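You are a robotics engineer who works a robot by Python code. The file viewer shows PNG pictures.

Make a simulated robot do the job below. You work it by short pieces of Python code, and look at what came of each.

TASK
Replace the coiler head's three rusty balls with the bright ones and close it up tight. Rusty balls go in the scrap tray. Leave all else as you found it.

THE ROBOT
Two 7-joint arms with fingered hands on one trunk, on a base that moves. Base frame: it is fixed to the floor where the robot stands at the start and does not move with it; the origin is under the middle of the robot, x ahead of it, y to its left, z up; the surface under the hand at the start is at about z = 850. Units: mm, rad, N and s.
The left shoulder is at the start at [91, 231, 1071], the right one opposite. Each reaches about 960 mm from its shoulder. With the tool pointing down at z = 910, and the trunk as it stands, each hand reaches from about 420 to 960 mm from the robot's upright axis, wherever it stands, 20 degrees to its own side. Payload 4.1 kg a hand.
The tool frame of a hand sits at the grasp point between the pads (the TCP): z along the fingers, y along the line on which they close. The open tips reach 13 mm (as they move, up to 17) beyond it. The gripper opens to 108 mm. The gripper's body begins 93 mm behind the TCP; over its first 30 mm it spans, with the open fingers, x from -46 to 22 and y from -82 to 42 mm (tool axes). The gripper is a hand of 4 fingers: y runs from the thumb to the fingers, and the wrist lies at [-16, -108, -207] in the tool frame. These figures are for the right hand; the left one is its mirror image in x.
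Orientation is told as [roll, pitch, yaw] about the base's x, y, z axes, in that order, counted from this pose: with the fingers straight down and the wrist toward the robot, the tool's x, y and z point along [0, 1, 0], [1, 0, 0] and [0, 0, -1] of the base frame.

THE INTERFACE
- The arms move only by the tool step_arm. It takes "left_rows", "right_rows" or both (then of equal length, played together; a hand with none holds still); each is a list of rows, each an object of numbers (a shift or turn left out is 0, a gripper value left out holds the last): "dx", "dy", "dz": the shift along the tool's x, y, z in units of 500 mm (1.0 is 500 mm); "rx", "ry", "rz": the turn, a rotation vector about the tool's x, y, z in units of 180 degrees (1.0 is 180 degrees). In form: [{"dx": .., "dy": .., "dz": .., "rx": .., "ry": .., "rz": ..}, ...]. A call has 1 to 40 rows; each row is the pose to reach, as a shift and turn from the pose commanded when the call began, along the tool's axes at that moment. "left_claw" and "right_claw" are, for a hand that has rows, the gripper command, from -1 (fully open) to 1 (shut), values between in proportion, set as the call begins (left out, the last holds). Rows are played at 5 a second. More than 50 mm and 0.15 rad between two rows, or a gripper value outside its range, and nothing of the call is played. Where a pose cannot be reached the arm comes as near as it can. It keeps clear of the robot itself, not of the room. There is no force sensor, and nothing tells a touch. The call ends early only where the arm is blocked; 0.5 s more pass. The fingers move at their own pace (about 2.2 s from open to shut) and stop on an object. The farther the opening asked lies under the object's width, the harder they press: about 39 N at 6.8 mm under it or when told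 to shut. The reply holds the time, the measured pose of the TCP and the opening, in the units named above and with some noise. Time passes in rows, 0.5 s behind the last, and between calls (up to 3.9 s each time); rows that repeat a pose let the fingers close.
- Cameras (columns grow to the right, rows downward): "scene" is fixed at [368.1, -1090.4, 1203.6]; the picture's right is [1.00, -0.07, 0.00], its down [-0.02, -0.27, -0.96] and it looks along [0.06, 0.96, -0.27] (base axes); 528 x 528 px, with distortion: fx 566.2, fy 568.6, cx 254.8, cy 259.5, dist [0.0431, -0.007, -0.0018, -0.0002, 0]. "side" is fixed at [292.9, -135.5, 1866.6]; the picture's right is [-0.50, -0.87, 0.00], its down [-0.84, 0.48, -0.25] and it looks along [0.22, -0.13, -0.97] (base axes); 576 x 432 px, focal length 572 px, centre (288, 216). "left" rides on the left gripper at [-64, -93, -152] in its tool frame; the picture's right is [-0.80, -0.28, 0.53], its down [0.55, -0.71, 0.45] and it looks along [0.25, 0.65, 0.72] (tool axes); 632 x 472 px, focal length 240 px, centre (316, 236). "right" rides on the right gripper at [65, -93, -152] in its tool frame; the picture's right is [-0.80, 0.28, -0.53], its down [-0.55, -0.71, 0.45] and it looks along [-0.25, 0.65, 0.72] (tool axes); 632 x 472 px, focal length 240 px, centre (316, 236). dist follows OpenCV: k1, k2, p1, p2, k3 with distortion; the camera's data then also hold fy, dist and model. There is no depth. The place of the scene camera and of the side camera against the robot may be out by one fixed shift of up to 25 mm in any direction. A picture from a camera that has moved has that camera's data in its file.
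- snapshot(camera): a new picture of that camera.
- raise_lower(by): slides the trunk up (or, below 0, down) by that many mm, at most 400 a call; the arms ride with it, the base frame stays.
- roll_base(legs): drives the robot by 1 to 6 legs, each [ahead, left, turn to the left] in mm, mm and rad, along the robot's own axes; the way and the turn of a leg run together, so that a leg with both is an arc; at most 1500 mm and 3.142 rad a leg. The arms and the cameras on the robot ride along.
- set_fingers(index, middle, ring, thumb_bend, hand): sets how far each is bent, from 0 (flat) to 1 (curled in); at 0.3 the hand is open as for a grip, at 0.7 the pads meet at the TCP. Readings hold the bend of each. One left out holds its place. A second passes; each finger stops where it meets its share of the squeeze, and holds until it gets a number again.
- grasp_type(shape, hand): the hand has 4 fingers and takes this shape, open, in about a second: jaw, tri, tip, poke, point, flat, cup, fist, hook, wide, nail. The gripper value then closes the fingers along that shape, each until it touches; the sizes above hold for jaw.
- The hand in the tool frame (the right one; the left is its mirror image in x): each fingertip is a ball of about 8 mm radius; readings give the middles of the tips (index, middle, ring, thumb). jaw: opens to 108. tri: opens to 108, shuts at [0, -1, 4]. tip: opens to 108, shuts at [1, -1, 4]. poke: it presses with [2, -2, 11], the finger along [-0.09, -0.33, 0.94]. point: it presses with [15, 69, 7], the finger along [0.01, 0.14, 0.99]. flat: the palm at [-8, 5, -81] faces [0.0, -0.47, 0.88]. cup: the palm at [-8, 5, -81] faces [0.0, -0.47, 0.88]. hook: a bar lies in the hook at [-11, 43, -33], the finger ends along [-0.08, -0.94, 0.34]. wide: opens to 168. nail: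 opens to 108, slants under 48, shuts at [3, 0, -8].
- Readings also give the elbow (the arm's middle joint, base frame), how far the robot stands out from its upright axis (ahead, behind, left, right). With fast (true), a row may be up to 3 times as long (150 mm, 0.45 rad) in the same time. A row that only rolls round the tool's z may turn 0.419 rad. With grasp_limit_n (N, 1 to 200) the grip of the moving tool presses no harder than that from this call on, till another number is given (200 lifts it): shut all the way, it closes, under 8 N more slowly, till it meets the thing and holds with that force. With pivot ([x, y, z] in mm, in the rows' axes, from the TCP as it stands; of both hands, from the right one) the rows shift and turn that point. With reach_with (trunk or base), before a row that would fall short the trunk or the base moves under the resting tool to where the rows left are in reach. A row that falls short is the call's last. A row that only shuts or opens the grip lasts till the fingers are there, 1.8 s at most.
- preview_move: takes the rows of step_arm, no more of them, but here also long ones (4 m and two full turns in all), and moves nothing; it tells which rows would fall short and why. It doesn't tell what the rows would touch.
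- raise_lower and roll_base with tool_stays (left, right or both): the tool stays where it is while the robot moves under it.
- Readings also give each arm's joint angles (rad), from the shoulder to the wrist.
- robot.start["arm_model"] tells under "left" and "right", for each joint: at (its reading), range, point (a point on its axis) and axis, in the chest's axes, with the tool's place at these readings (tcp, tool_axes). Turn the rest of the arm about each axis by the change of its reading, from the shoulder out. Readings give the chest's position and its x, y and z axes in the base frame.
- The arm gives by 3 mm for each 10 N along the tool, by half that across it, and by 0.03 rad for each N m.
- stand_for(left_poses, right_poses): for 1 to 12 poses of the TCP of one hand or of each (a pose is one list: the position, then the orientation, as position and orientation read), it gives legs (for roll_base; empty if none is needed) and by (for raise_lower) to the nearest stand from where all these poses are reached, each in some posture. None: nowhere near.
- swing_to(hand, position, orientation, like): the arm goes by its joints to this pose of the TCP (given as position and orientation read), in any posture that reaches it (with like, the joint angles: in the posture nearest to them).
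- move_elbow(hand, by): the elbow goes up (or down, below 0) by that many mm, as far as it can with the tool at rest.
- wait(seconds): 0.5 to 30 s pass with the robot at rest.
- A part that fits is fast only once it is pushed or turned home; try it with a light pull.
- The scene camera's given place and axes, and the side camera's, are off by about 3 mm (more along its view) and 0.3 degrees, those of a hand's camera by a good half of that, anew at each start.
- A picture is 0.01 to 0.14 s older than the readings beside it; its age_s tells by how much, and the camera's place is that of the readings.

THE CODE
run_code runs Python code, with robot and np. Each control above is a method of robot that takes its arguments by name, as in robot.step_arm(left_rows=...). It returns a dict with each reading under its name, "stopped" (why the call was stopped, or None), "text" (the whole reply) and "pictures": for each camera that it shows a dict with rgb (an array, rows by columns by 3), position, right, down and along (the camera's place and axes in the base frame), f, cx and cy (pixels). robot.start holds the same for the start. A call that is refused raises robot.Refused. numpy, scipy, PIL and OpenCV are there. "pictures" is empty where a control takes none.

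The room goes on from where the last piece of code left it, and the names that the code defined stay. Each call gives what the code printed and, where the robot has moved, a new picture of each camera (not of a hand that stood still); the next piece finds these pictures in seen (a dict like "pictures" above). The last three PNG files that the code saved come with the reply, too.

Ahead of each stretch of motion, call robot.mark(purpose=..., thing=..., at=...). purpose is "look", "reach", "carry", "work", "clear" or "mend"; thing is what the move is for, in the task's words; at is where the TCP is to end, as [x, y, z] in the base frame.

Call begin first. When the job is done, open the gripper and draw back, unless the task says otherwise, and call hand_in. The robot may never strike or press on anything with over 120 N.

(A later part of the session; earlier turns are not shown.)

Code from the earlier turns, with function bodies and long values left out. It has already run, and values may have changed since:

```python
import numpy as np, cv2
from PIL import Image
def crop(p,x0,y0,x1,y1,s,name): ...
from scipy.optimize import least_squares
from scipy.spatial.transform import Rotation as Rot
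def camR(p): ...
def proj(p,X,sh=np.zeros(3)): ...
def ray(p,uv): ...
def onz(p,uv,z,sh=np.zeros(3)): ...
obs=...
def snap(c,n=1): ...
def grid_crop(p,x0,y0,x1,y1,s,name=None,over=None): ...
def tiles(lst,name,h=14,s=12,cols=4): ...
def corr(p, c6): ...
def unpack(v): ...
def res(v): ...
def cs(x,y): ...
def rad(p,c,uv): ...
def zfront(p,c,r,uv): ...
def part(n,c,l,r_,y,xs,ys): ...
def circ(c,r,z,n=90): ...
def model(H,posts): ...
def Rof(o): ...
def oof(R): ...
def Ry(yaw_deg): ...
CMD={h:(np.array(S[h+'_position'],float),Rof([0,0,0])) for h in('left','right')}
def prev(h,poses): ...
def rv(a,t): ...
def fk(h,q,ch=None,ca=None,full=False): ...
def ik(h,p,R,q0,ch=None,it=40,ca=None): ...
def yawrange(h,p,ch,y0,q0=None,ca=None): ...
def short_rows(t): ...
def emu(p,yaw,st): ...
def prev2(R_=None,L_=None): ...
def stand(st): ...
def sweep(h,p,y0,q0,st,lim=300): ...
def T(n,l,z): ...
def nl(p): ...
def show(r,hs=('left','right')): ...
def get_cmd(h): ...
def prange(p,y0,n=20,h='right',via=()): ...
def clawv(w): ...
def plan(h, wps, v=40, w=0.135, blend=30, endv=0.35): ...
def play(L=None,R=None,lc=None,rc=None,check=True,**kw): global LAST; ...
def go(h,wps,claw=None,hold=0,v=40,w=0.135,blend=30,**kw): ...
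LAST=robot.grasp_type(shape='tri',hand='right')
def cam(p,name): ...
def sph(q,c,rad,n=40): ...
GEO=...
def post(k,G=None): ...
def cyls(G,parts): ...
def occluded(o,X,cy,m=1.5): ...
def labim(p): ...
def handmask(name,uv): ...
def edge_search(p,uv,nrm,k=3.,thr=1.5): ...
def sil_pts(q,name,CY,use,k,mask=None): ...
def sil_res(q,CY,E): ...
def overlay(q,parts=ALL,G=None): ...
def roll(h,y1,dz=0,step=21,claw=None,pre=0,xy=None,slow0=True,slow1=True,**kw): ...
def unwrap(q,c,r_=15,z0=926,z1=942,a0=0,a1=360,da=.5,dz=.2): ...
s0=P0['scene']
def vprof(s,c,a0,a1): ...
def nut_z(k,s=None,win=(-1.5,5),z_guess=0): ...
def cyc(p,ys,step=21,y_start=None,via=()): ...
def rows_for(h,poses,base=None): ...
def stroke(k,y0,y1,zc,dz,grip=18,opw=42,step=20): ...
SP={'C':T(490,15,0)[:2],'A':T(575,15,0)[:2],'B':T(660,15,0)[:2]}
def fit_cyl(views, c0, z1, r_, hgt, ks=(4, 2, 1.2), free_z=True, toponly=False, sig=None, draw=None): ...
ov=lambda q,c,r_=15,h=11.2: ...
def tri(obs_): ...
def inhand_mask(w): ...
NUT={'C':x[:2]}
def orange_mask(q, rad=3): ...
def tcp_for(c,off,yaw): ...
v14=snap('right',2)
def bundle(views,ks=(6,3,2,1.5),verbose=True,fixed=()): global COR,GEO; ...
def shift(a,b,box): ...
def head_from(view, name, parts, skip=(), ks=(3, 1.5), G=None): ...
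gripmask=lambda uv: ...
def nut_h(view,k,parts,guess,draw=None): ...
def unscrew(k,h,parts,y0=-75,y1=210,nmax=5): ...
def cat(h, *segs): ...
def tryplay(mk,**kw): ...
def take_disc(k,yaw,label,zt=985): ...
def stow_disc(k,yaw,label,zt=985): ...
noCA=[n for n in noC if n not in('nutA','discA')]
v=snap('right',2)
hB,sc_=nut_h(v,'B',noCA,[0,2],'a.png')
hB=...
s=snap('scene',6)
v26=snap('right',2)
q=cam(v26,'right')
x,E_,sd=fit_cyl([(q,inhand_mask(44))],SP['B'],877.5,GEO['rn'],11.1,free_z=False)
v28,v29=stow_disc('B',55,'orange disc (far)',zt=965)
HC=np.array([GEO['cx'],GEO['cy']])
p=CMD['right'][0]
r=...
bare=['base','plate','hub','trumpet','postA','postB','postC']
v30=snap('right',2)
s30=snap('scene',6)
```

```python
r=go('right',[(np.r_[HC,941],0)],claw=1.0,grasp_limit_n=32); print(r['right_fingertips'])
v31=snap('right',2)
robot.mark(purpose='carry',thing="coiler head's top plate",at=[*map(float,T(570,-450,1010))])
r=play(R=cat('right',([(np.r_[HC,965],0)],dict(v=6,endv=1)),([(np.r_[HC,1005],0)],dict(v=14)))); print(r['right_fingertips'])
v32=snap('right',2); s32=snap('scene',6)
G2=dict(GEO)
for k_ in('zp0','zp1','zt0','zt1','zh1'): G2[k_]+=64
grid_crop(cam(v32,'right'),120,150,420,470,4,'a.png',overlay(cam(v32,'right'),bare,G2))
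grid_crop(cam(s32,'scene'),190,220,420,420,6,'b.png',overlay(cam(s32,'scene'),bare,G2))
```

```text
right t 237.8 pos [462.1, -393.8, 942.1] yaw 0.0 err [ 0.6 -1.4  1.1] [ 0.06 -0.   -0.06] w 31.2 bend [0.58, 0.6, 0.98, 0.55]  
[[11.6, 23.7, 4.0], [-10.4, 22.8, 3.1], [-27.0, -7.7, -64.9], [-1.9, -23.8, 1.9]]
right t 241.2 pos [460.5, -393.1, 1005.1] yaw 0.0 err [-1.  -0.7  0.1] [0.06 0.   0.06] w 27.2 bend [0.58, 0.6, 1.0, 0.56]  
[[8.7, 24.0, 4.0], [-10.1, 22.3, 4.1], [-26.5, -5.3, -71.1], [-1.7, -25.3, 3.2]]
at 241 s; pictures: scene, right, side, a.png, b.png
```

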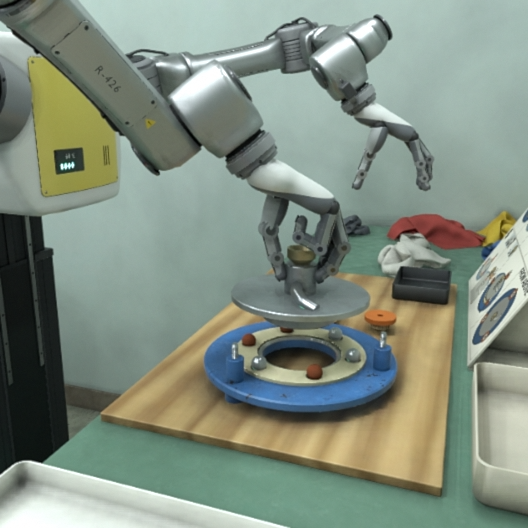

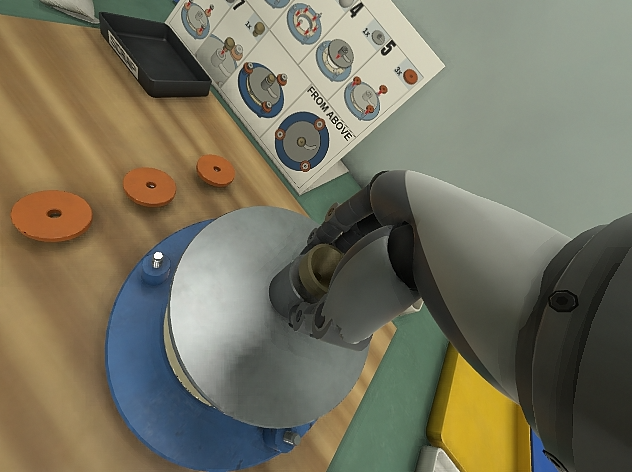

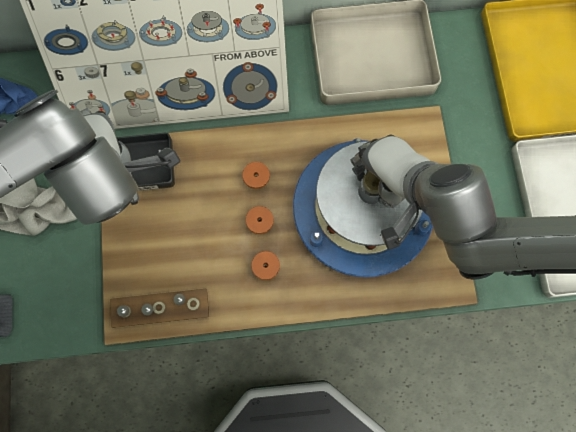

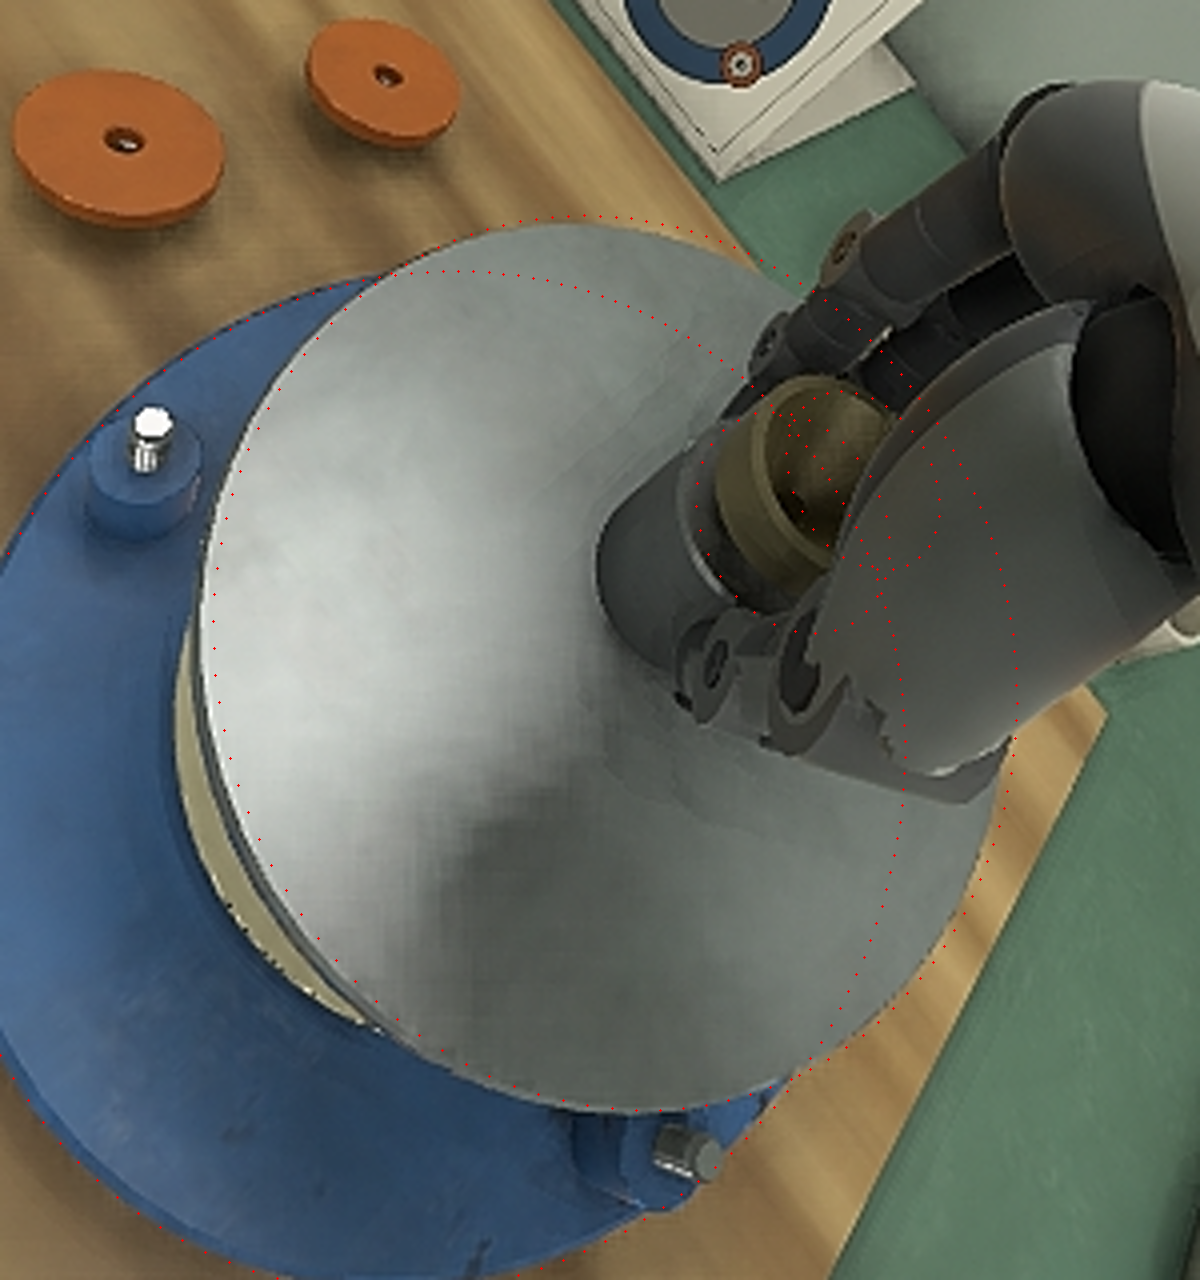

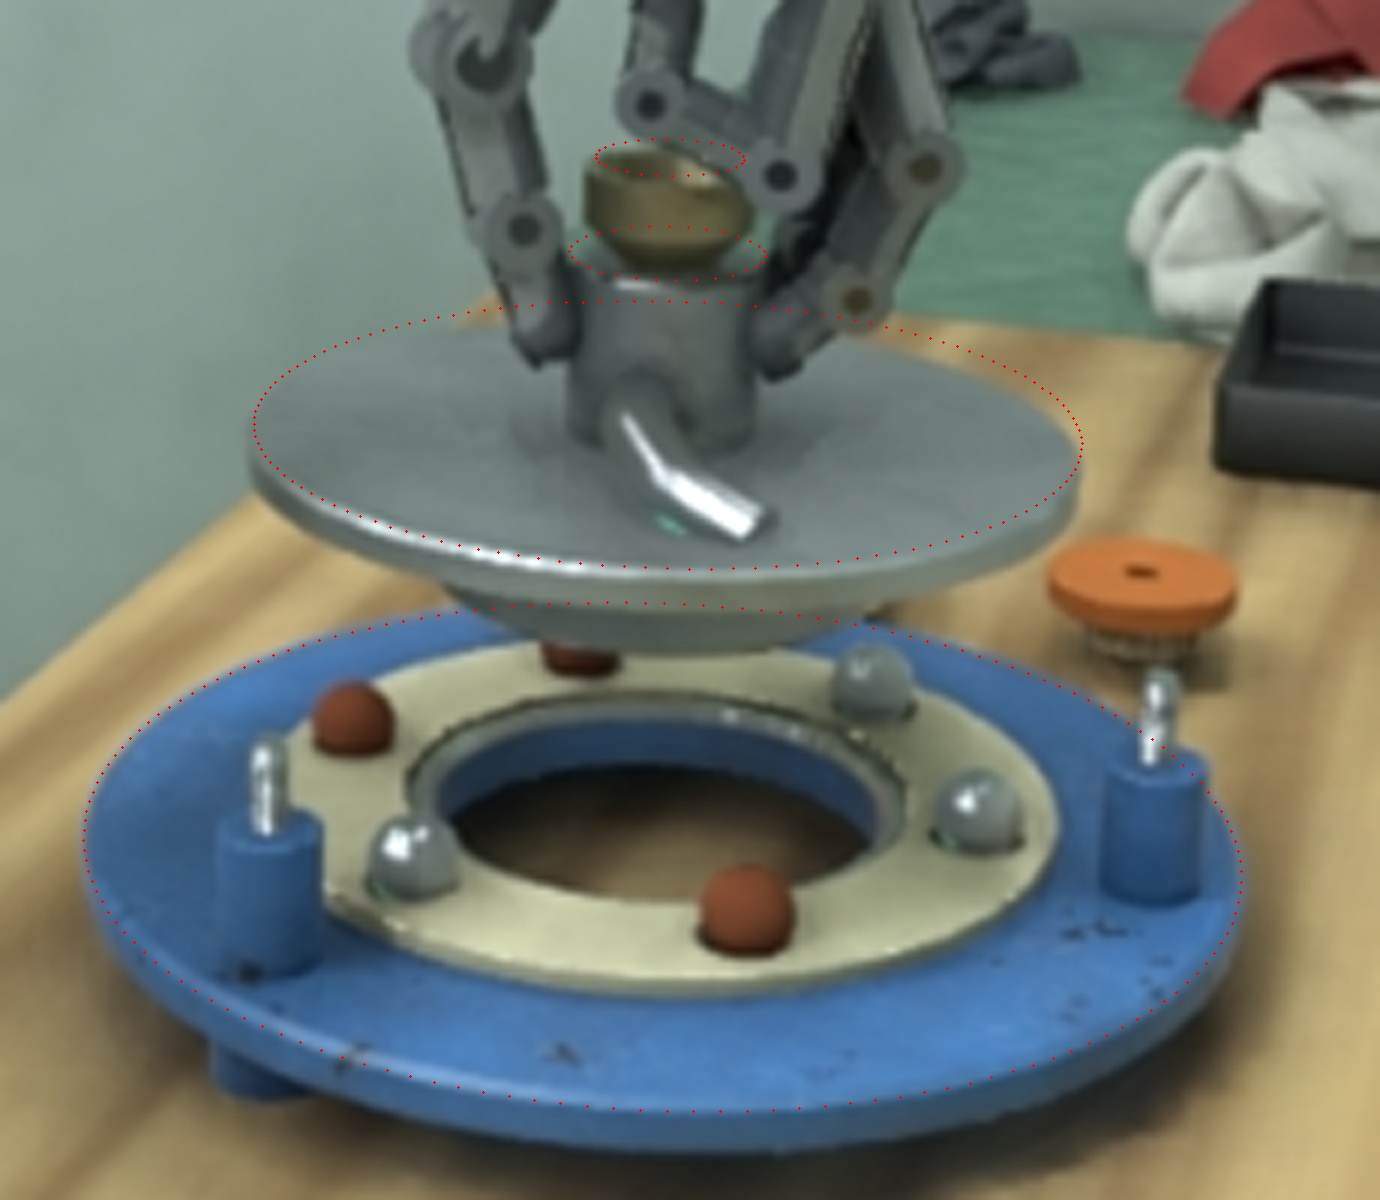

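```python
sd32=snap('side',4)
def fit_disc(views,c0,r_,n0=(0,0),ks=(6,3,1.5),arc=None,sig=(5,5,5,.1,.1)):
    # top rim of a tilted disc: only the stretch that is a true outline
    x=np.r_[c0,n0].astype(float); x0=x.copy(); t=np.linspace(0,2*np.pi,140,endpoint=False)
    def P3(x,t): 
        Rm=Rot.from_rotvec([x[3],x[4],0]).as_matrix(); u=np.c_[np.cos(t),np.sin(t),0*t]@Rm.T; return x[:3]+r_*u,u
    for k in ks:
        E=[]
        for q,mk in views:
            labim(q); X,u=P3(x,t); uv=proj(q,X); tg=proj(q,P3(x,t+.01)[0])-uv; tg/=np.linalg.norm(tg,axis=1)[:,None]; nr=np.c_[tg[:,1],-tg[:,0]]
            ok=(((q['position']-X)*u).sum(1)<0)&(uv[:,0]>8)&(uv[:,1]>8)&(uv[:,0]<q['rgb'].shape[1]-8)&(uv[:,1]<q['rgb'].shape[0]-8)&~mk(uv)
            e,g=edge_search(q,uv[ok],nr[ok],k if q['f']<300 else min(k,3.5)); E.append((t[ok][g],e[g],nr[ok][g]))
        def res(x):
            r=np.concatenate([((proj(q,P3(x,tt)[0])-e)*nr).sum(1) for (q,mk),(tt,e,nr) in zip(views,E)])/.4
            return np.r_[np.sign(r)*np.sqrt(np.log1p(r*r)),(x-x0)/np.array(sig)]
        s=least_squares(res,x); x=s.x
    return x,E,np.sqrt(np.diag(np.linalg.inv(s.jac.T@s.jac))),P3(x,t)[0]
hm=lambda uv:handmask('right',uv)
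xh,qh=head_from(v32,'right',['base']); print(xh.round(3))
qs=cam(s32,'scene'); qd=cam(sd32,'side')
vs=[(qh,hm),(qs,lambda uv:(uv[:,0]>268)&(uv[:,0]<350)),(qd,lambda uv:(uv[:,0]>352)&(uv[:,1]<240))]
x,E_,sd,X=fit_disc(vs,np.r_[HC,976.5],GEO['rp'],(-.02,0)); print(x.round(3),np.degrees(x[3:]).round(2),sd.round(3))
PL0=x.copy()
print('spigot r',rad(qs,HC,(190+440/6,220+585/6)),rad(qs,HC,(190+875/6,220+610/6)),'bottom z',[zfront(qs,HC,r_,(190+670/6,220+652/6)) for r_ in(42,45,48)])
grid_crop(qs,220,230,380,340,8,'b.png',[(proj(qs,X),(255,0,0)),(E_[1][1],(0,255,0))])
grid_crop(qh,160,190,380,440,4,'a.png',[(proj(qh,X),(255,0,0)),(E_[0][1],(0,255,0))])
```

```text
[ 0.395  1.007 -0.057  0.    -0.     0.    -0.   ]
[ 4.60072e+02 -3.91994e+02  9.75598e+02 -1.50000e-02  9.00000e-03] [-0.87  0.51] [0.091 0.099 0.101 0.003 0.002]
spigot r 48.42824325712127 47.18230436259903 bottom z [np.float64(941.6454670243115), np.float64(942.892341795092), np.float64(944.1389211412209)]
at 241 s; pictures: b.png, a.png
```

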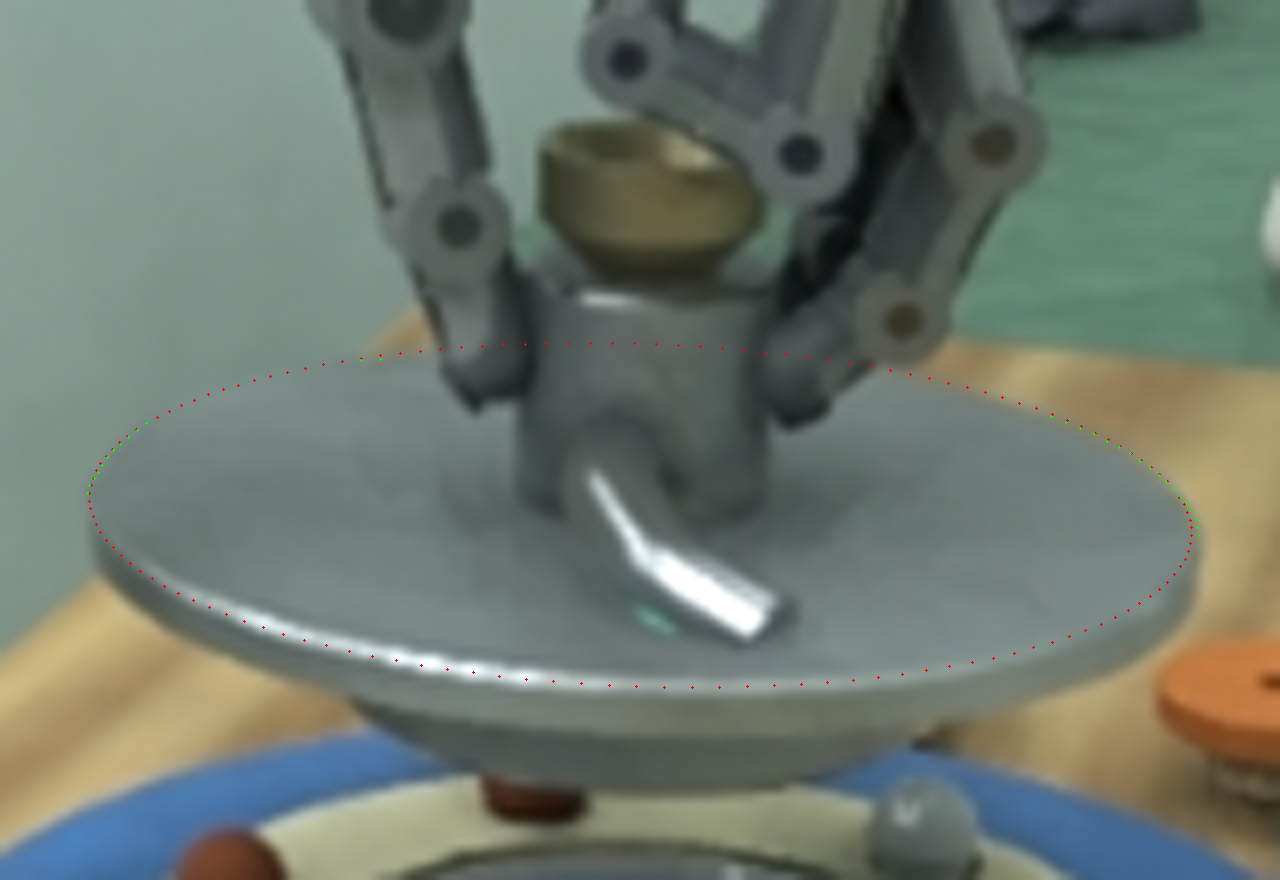

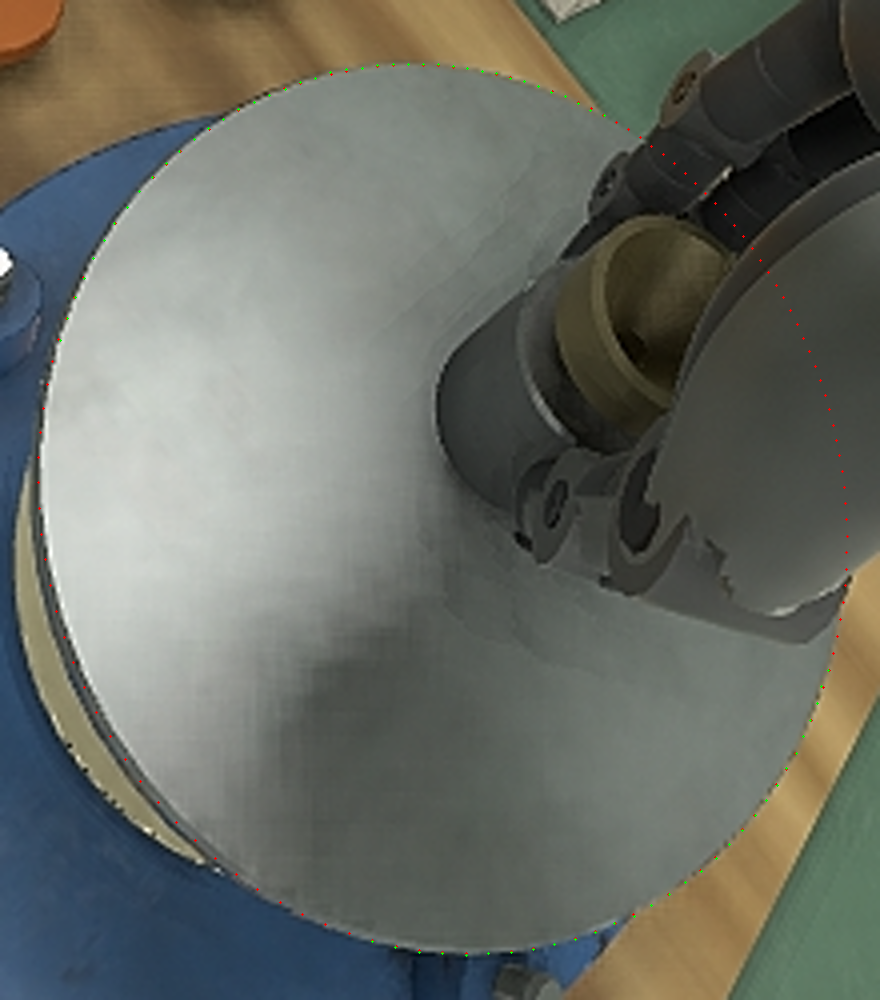

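```python
def fit_sphere(views,c0,r_,ks=(3,2,1.2),sig=(5,5,5),free_r=False):
    x=np.r_[c0,r_].astype(float); x0=x.copy(); t=np.linspace(0,2*np.pi,48,endpoint=False)
    def rim(q,x,t):
        d=x[:3]-q['position']; D=np.linalg.norm(d); d=d/D; a=np.cross(d,q['down']); a/=np.linalg.norm(a); b=np.cross(d,a); rr=x[3]*np.sqrt(1-(x[3]/D)**2)
        return proj(q,x[:3]-d*x[3]**2/D+rr*(np.cos(t)[:,None]*a+np.sin(t)[:,None]*b))
    for k in ks:
        E=[]
        for q,mk in views:
            labim(q); uv=rim(q,x,t); nr=uv-uv.mean(0); nr/=np.linalg.norm(nr,axis=1)[:,None]; ok=~mk(uv,nr) if mk else np.ones(len(t),bool)
            e,g=edge_search(q,uv[ok],nr[ok],k); E.append((t[ok][g],e[g],nr[ok][g]))
        def res(x):
            r=np.concatenate([((rim(q,x,tt)-e)*nr).sum(1) for (q,mk),(tt,e,nr) in zip(views,E)])/.4
            return np.r_[np.sign(r)*np.sqrt(np.log1p(r*r)),(x-x0)/np.r_[sig,1 if free_r else .001]]
        s=least_squares(res,x); x=s.x
    return x,E,np.sqrt(np.diag(np.linalg.inv(s.jac.T@s.jac))),[rim(q,x,t) for q,mk in views]
uvs=[(354,720),(872,684),(978,812),(747,911),(413,857)]; BS=[]; ovl=[]
for u,v_ in uvs:
    c=onz(qs,(190+u/6,220+v_/6),895); x,E_,sd,rm=fit_sphere([(qs,lambda uv,nr:nr[:,1]>.4)],c,10,sig=(5,5,.01),free_r=True); BS.append(x); ovl.append((rm[0],(255,0,0)))
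UV=[proj(qs,b[:3])[0] for b in BS]; idx=[0,-2,-3,2,1]
def rs(v): return np.concatenate([proj(qs,np.r_[HC+v[3:5]+v[0]*np.array([np.cos(v[1]+i*np.pi/3),np.sin(v[1]+i*np.pi/3)]),v[2]])[0]-uv for i,uv in zip(idx,UV)]+[v[3:5]/1])
s_=least_squares(rs,[70,2.8,895,0,0]); print(s_.x,np.degrees(s_.x[1]),s_.fun.round(2),[round(b[3],2) for b in BS])
RB,PB,ZB=s_.x[:3]
def pocket(i): return np.r_[HC+RB*np.array([np.cos(PB+i*np.pi/3),np.sin(PB+i*np.pi/3)]),ZB]
for i in(-1,0,2): print(i,round(np.degrees(PB+i*np.pi/3)),pocket(i).round(1),nl(pocket(i)))
grid_crop(qs,220,310,380,400,9,'b.png',ovl+[(proj(qs,circ(HC,87,z,120)),(0,255,255)) for z in(890,)]+[(proj(qs,circ(HC,55,890,120)),(0,255,255))])
# bright balls on the rack, from the side view and two hand views
qr=cam(v14,'right'); q2=cam(v29,'right'); BR=[]; ov1=[];ov2=[]
for k_ in('b1','b2','b3'):
    c=tri([(qd,obs[k_]['side']),(qs,obs[k_]['scene']),(qr,dict(b1=(163,43.5),b2=(170,75),b3=(201,126))[k_])])
    x,E_,sd,rm=fit_sphere([(qr,None),(qd,None)],c,10,free_r=True); BR.append(x); print(k_,c.round(1),x.round(1),sd.round(2)); ov1.append((rm[0],(255,0,0)))
grid_crop(qr,110,15,250,195,6,'a.png',ov1)
```

```text
[ 7.19153882e+01  2.74245212e+00  8.96068174e+02  3.22135548e-01
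 -4.75440151e-02] 157.13093177791163 [ 0.17 -0.14 -0.25 -0.43 -0.16  0.14  0.03  0.25 -0.21  0.11  0.32 -0.05] [np.float64(9.69), np.float64(10.45), np.float64(9.92), np.float64(9.75), np.float64(10.29)]
-1 97 [ 452.6 -321.1  896.1] [ 543.5 -112.1]
0 157 [ 395.3 -364.5  896.1] [ 508.4 -174.9]
2 277 [ 470.5 -463.8  896.1] [ 617.2 -235.6]
b1 [509.2  66.5 880.6] [509.7  66.4 880.6  10. ] [0.12 0.16 0.15 0.05]
b2 [491.8  30.7 879. ] [491.   29.  880.4  10. ] [0.13 0.16 0.18 0.05]
b3 [480.1 -26.  879.4] [478.8 -26.7 880.3   9.9] [0.14 0.13 0.19 0.05]
at 241 s; pictures: b.png, a.png
```

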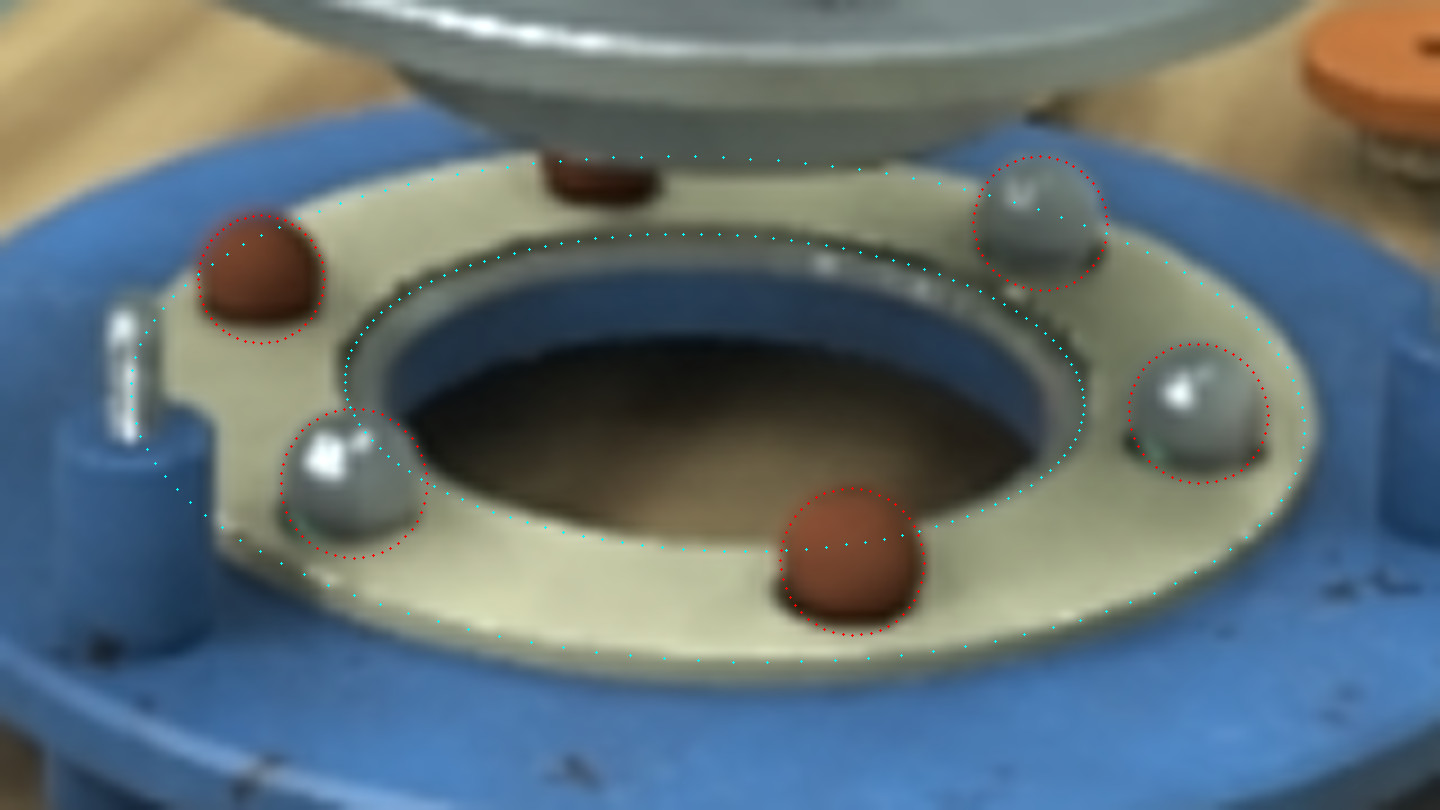

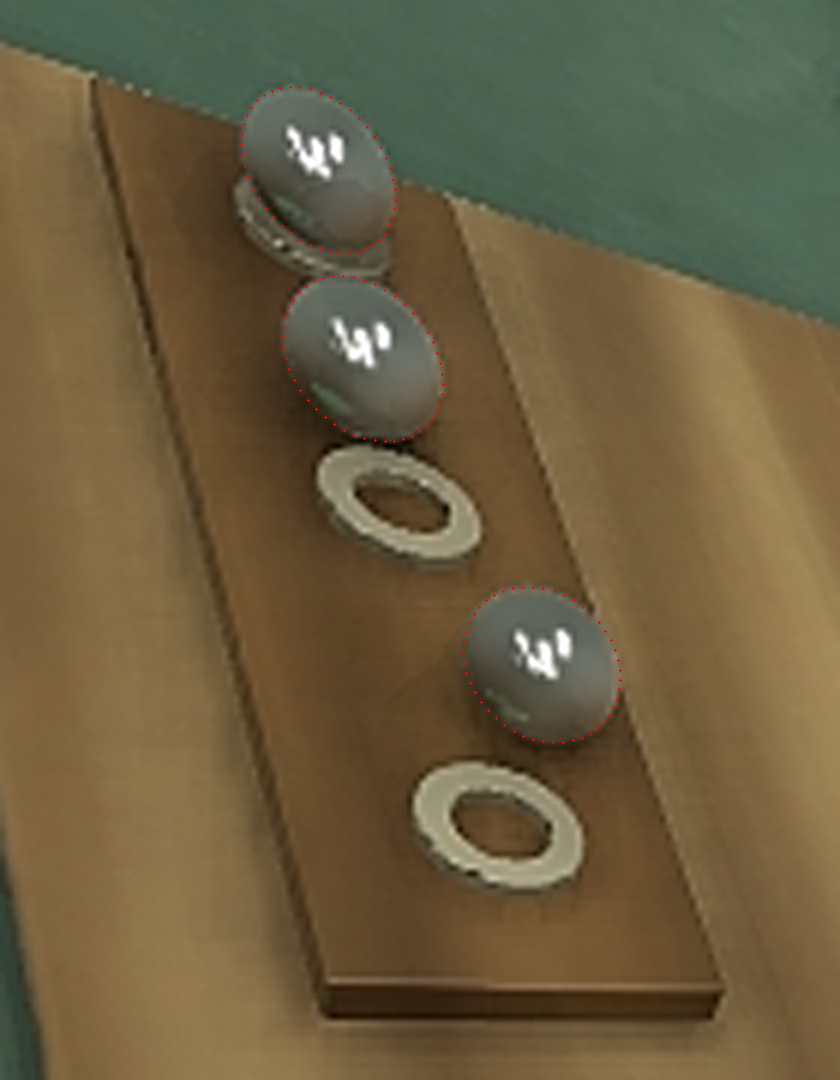

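```python
for h in('left',):
    p,R,e=get_cmd(h); print(p.round(2),oof(R).round(4),e,LAST['left_position'],LAST['left_orientation'],CMD['left'][0])
RUST=[pocket(-1),pocket(0),pocket(2)]
TRAY=np.array([742,-72.]); print(nl(TRAY))
for n_,l_,yw in[(490,-450,0),(490,-450,-20),(520,-460,0)]:
    hold=T(n_,l_,1020)
    Rr=[(np.r_[HC,1020],Ry(0)),(hold,Ry(yw))]
    for b,br in zip(RUST,BR[::-1]):
        Ll=[CMD['left'],CMD['left'],(np.r_[b[:2],975],Ry(-30)),(np.r_[b[:2],903],Ry(-30)),(np.r_[b[:2],975],Ry(-30)),(np.r_[TRAY,950],Ry(-20)),(np.r_[TRAY,885],Ry(-20)),(np.r_[TRAY,940],Ry(-20)),(np.r_[br[:2],940],Ry(-24)),(np.r_[br[:2],886],Ry(-24)),(np.r_[br[:2],975],Ry(-24)),(np.r_[b[:2],975],Ry(-30)),(np.r_[b[:2],903],Ry(-30))]
        t=prev2(Rr,Ll); print(n_,l_,yw,t.split('\n')[0][:200])
```

```text
[ 670.32  -61.88 1068.24] [-0.0047  0.0001 -0.0121] 1.0047874646711534 [671.8, -62.5, 1067.4] [-0.003, 0.001, -0.012] [ 670.32440444  -61.88122428 1068.2402641 ]
[708.4 232.3]
490 -450 0 every row is in reach
490 -450 0 every row is in reach
490 -450 0 every row is in reach
490 -450 -20 every row is in reach
490 -450 -20 every row is in reach
490 -450 -20 every row is in reach
520 -460 0 every row is in reach
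520 -460 0 every row is in reach
520 -460 0 every row is in reach
at 241 s; pictures: scene, side
```

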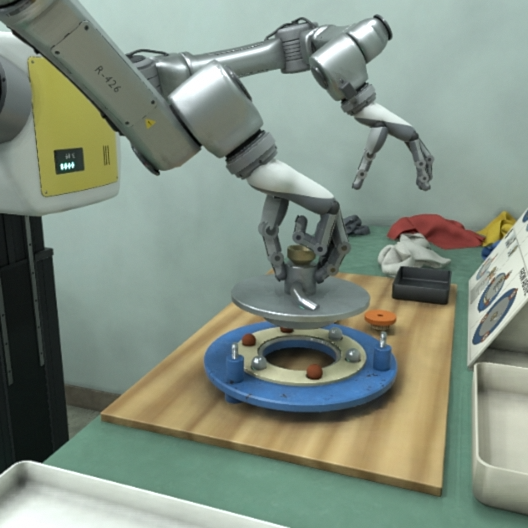

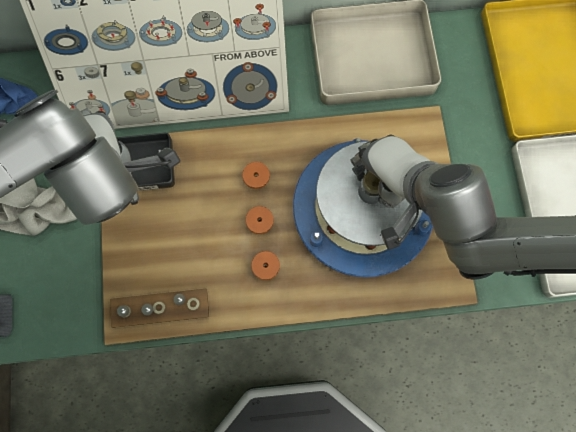

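```python
HOLD=T(490,-450,1020)
robot.mark(purpose='reach',thing='first rusty ball',at=[*map(float,RUST[0][:2]),903.])
LAST=robot.grasp_type(shape='tri',hand='left')
robot.mark(purpose='carry',thing="coiler head's top plate",at=[*map(float,HOLD)])
Rr=plan('right',[(np.r_[HC,1022],0),(HOLD+[0,0,2],0),(HOLD,0)],v=26,blend=14)
Ll=plan('left',[(np.r_[RUST[0][:2]+[20,25],1010],-28),(np.r_[RUST[0][:2],985],-30),(np.r_[RUST[0][:2],950],-30)],v=28,blend=30)
print(len(Rr),len(Ll))
r=play(L=Ll,R=Rr,lc=clawv(38)); print(r['left_fingertips'],r['right_fingertips'])
l1=snap('left',3); s33=snap('scene',4); v33=snap('right',2)
```

```text
14 16
left t 246.6 pos [453.3, -320.2, 949.5] yaw -30.0 err [ 0.7  0.9 -0.5] [ 0.17 -0.16 -0.19] w 35.8 bend [0.56, 0.56, 0.95, 0.57]  
right t 246.6 pos [267.7, -609.0, 1022.3] yaw 0.0 err [-0.1  0.   2.3] [0.23 0.   0.06] w 26.8 bend [0.58, 0.6, 1.0, 0.56]  
[[-8.7, 27.3, 3.9], [10.4, 26.9, 4.6], [27.3, -8.0, -58.6], [2.6, -27.1, 2.4]] [[9.0, 24.4, 4.5], [-10.1, 22.3, 4.1], [-26.5, -5.3, -71.1], [-1.7, -25.3, 3.2]]
at 247 s; pictures: scene, right, left, side
```

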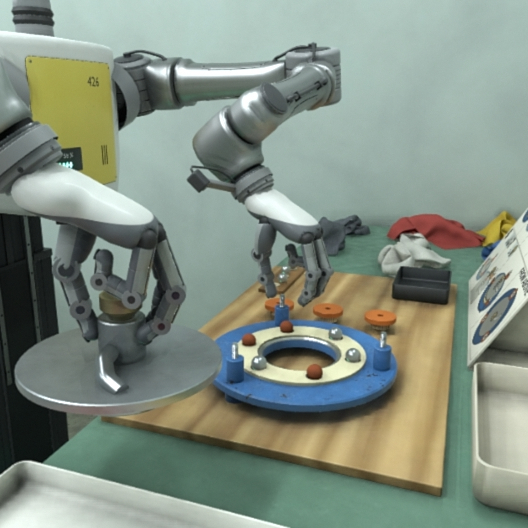

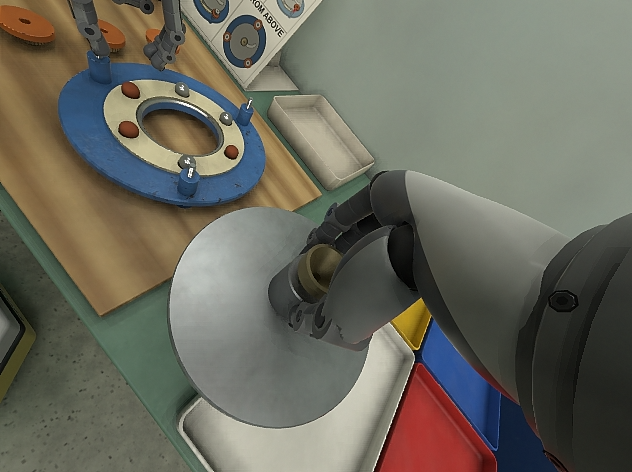

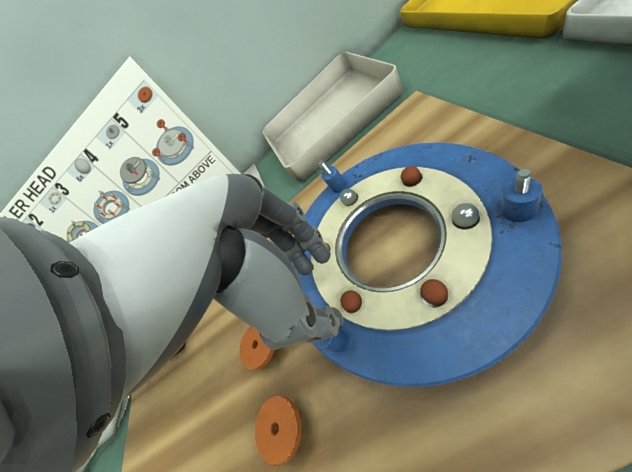

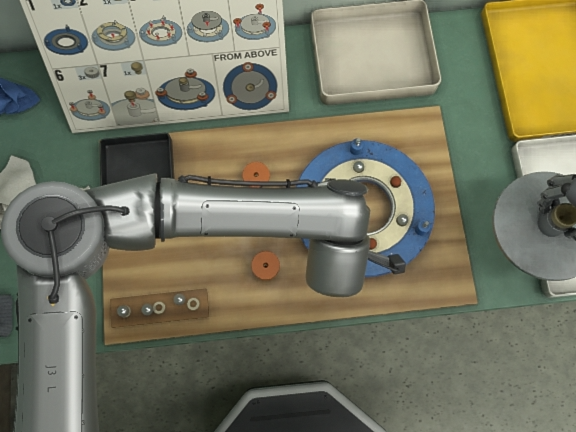

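```python
ql=cam(l1,'left'); qs=cam(s33,'scene'); xh,qr=head_from(v33,'right',['base']); print(xh.round(3))
xl,ql2=head_from(l1,'left',['base'],ks=(5,3,1.5)); print('head seen by left',xl.round(3))
ovl=[];ovs=[]
for i in(-1,0,1,2,3):
    c=pocket(i); x,E_,sd,rm=fit_sphere([(ql2,lambda uv,nr:(nr[:,1]>.2)&(nr[:,0]>-.2)),(qs,lambda uv,nr:nr[:,1]>.4),(qr,lambda uv,nr:nr[:,1]>.3)],c,10); print(i,x.round(1),(x[:3]-c).round(1)); ovl.append((rm[0],(255,0,0))); ovs.append((rm[1],(255,0,0)))
tw=np.array(LAST['left_fingertips'])@Rof(LAST['left_orientation']).T+LAST['left_position']
grid_crop(ql2,290,150,510,350,7,'a.png',ovl+[(proj(ql2,circ(HC,88,890.5,120)),(0,255,255)),(proj(ql2,circ(HC,56,890.5,120)),(0,255,255))]+[(proj(ql,sph(ql,c,7)),(0,255,0)) for c in tw])
grid_crop(qs,235,265,365,385,9,'b.png',ovs+[(proj(qs,sph(qs,c,7)),(0,255,0)) for c in tw])
```

```text
[ 0.944 -0.632  0.314  0.    -0.002 -0.001 -0.001]
head seen by left [ 0.7    0.822 -0.743 -0.     0.001  0.    -0.001]
-1 [ 452.5 -321.3  896.    10. ] [-0.1 -0.3 -0.1]
0 [ 395.2 -364.7  895.9   10. ] [-0.1 -0.2 -0.2]
1 [ 404.1 -436.2  896.3   10. ] [-0.1 -0.3  0.2]
2 [ 470.4 -464.1  896.    10. ] [-0.1 -0.3 -0.1]
3 [ 528.2 -420.9  896.3   10. ] [ 0.4 -0.5  0.2]
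at 247 s; pictures: a.png, b.png
```

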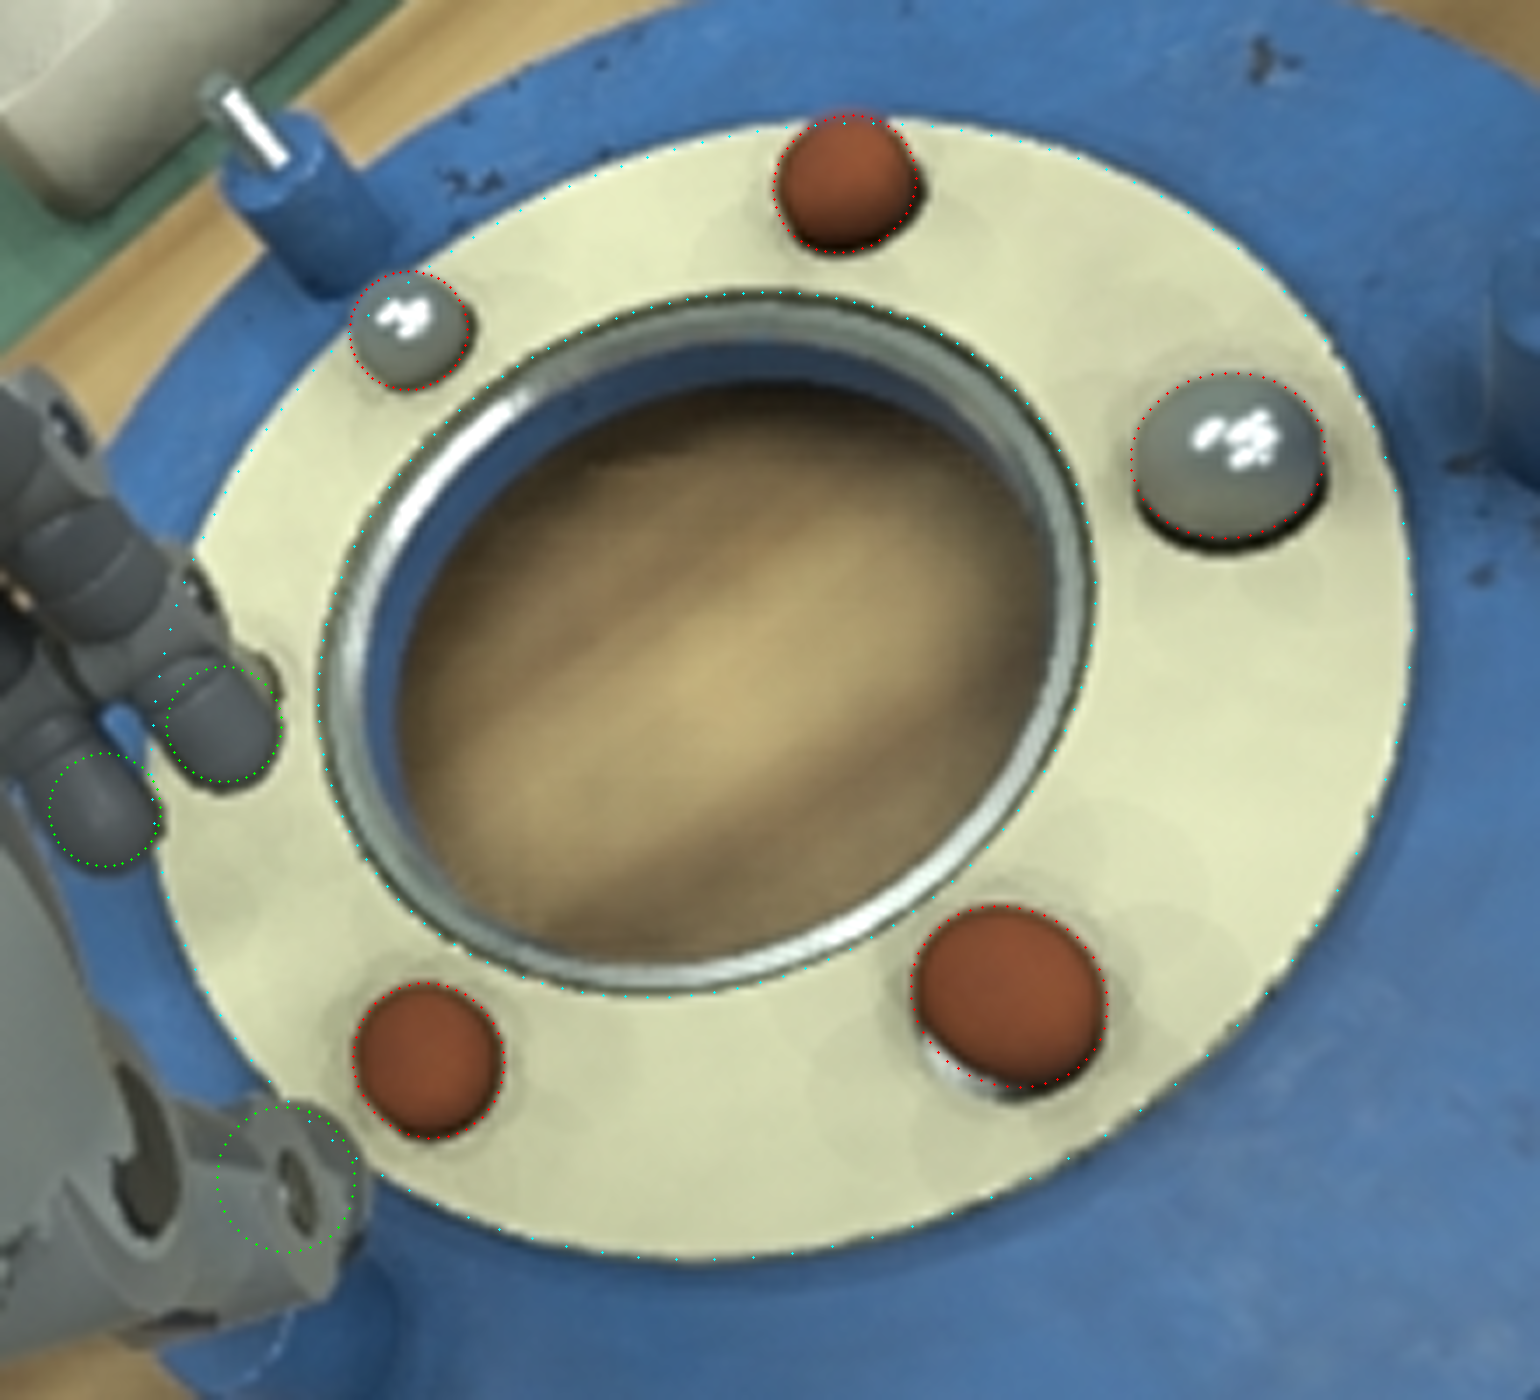

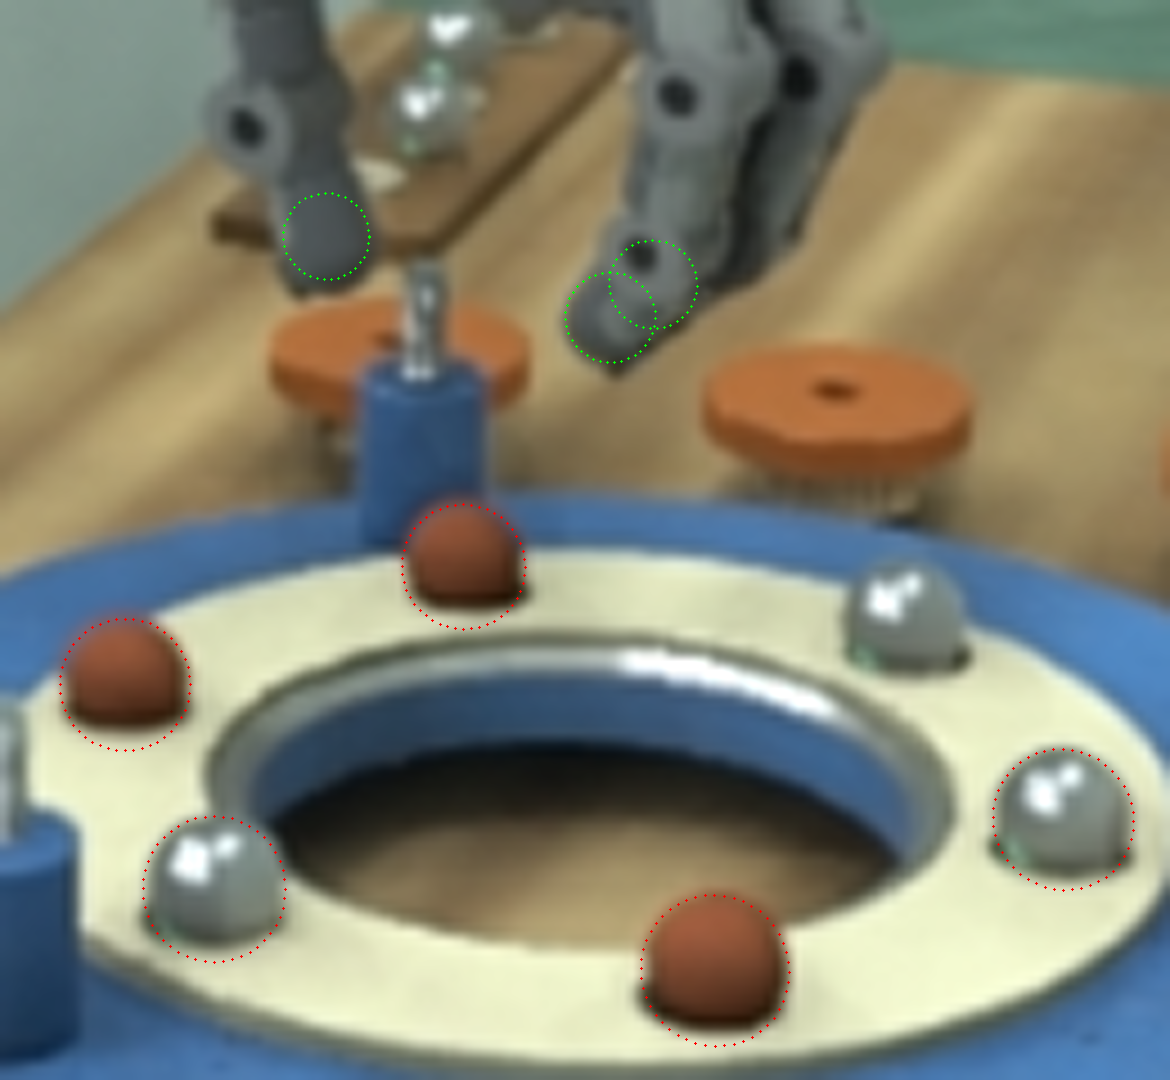

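```python
BOFF=np.array([0.5,-1.5])
b=RUST[0]+[0,-.3,0]; t=tcp_for(b,BOFF,-30)
robot.mark(purpose='reach',thing='first rusty ball',at=[*map(float,t),904.6])
r=go('left',[(np.r_[t,904.8],-30)],v=14)
l2=snap('left',2); s34=snap('scene',4)
r=go('left',[(np.r_[t,904.8],-30)],claw=1.0,grasp_limit_n=12); print(r['left_fingertips'],r['right_fingertips'],r['right_gripper_width'])
l3=snap('left',2); s35=snap('scene',4)
Image.fromarray(np.vstack([np.hstack([grid_crop(v,275,235,365,335,7) for v in(l2,l3)]),np.hstack([grid_crop(v,255,295,325,345,9) for v in(s34,s35)])])).save('a.png')
```

```text
left t 248.1 pos [455.0, -321.4, 905.9] yaw -30.0 err [1.3 1.1 1.1] [ 0.06 -0.23 -0.02] w 35.9 bend [0.56, 0.56, 0.95, 0.57]  
left t 249.0 pos [454.8, -321.4, 905.4] yaw -30.0 err [1.1 1.1 0.6] [ 0.17 -0.16 -0.19] w 24.2 bend [0.62, 0.63, 0.95, 0.6]  
[[-8.9, 18.2, 4.0], [9.1, 16.9, 4.3], [27.3, -8.0, -58.6], [2.3, -23.9, 3.6]] [[9.1, 22.5, 3.8], [-10.1, 22.3, 4.1], [-26.5, -5.3, -71.1], [-1.7, -25.3, 3.2]] 26.9
at 249 s; pictures: scene, left, side, a.png
```

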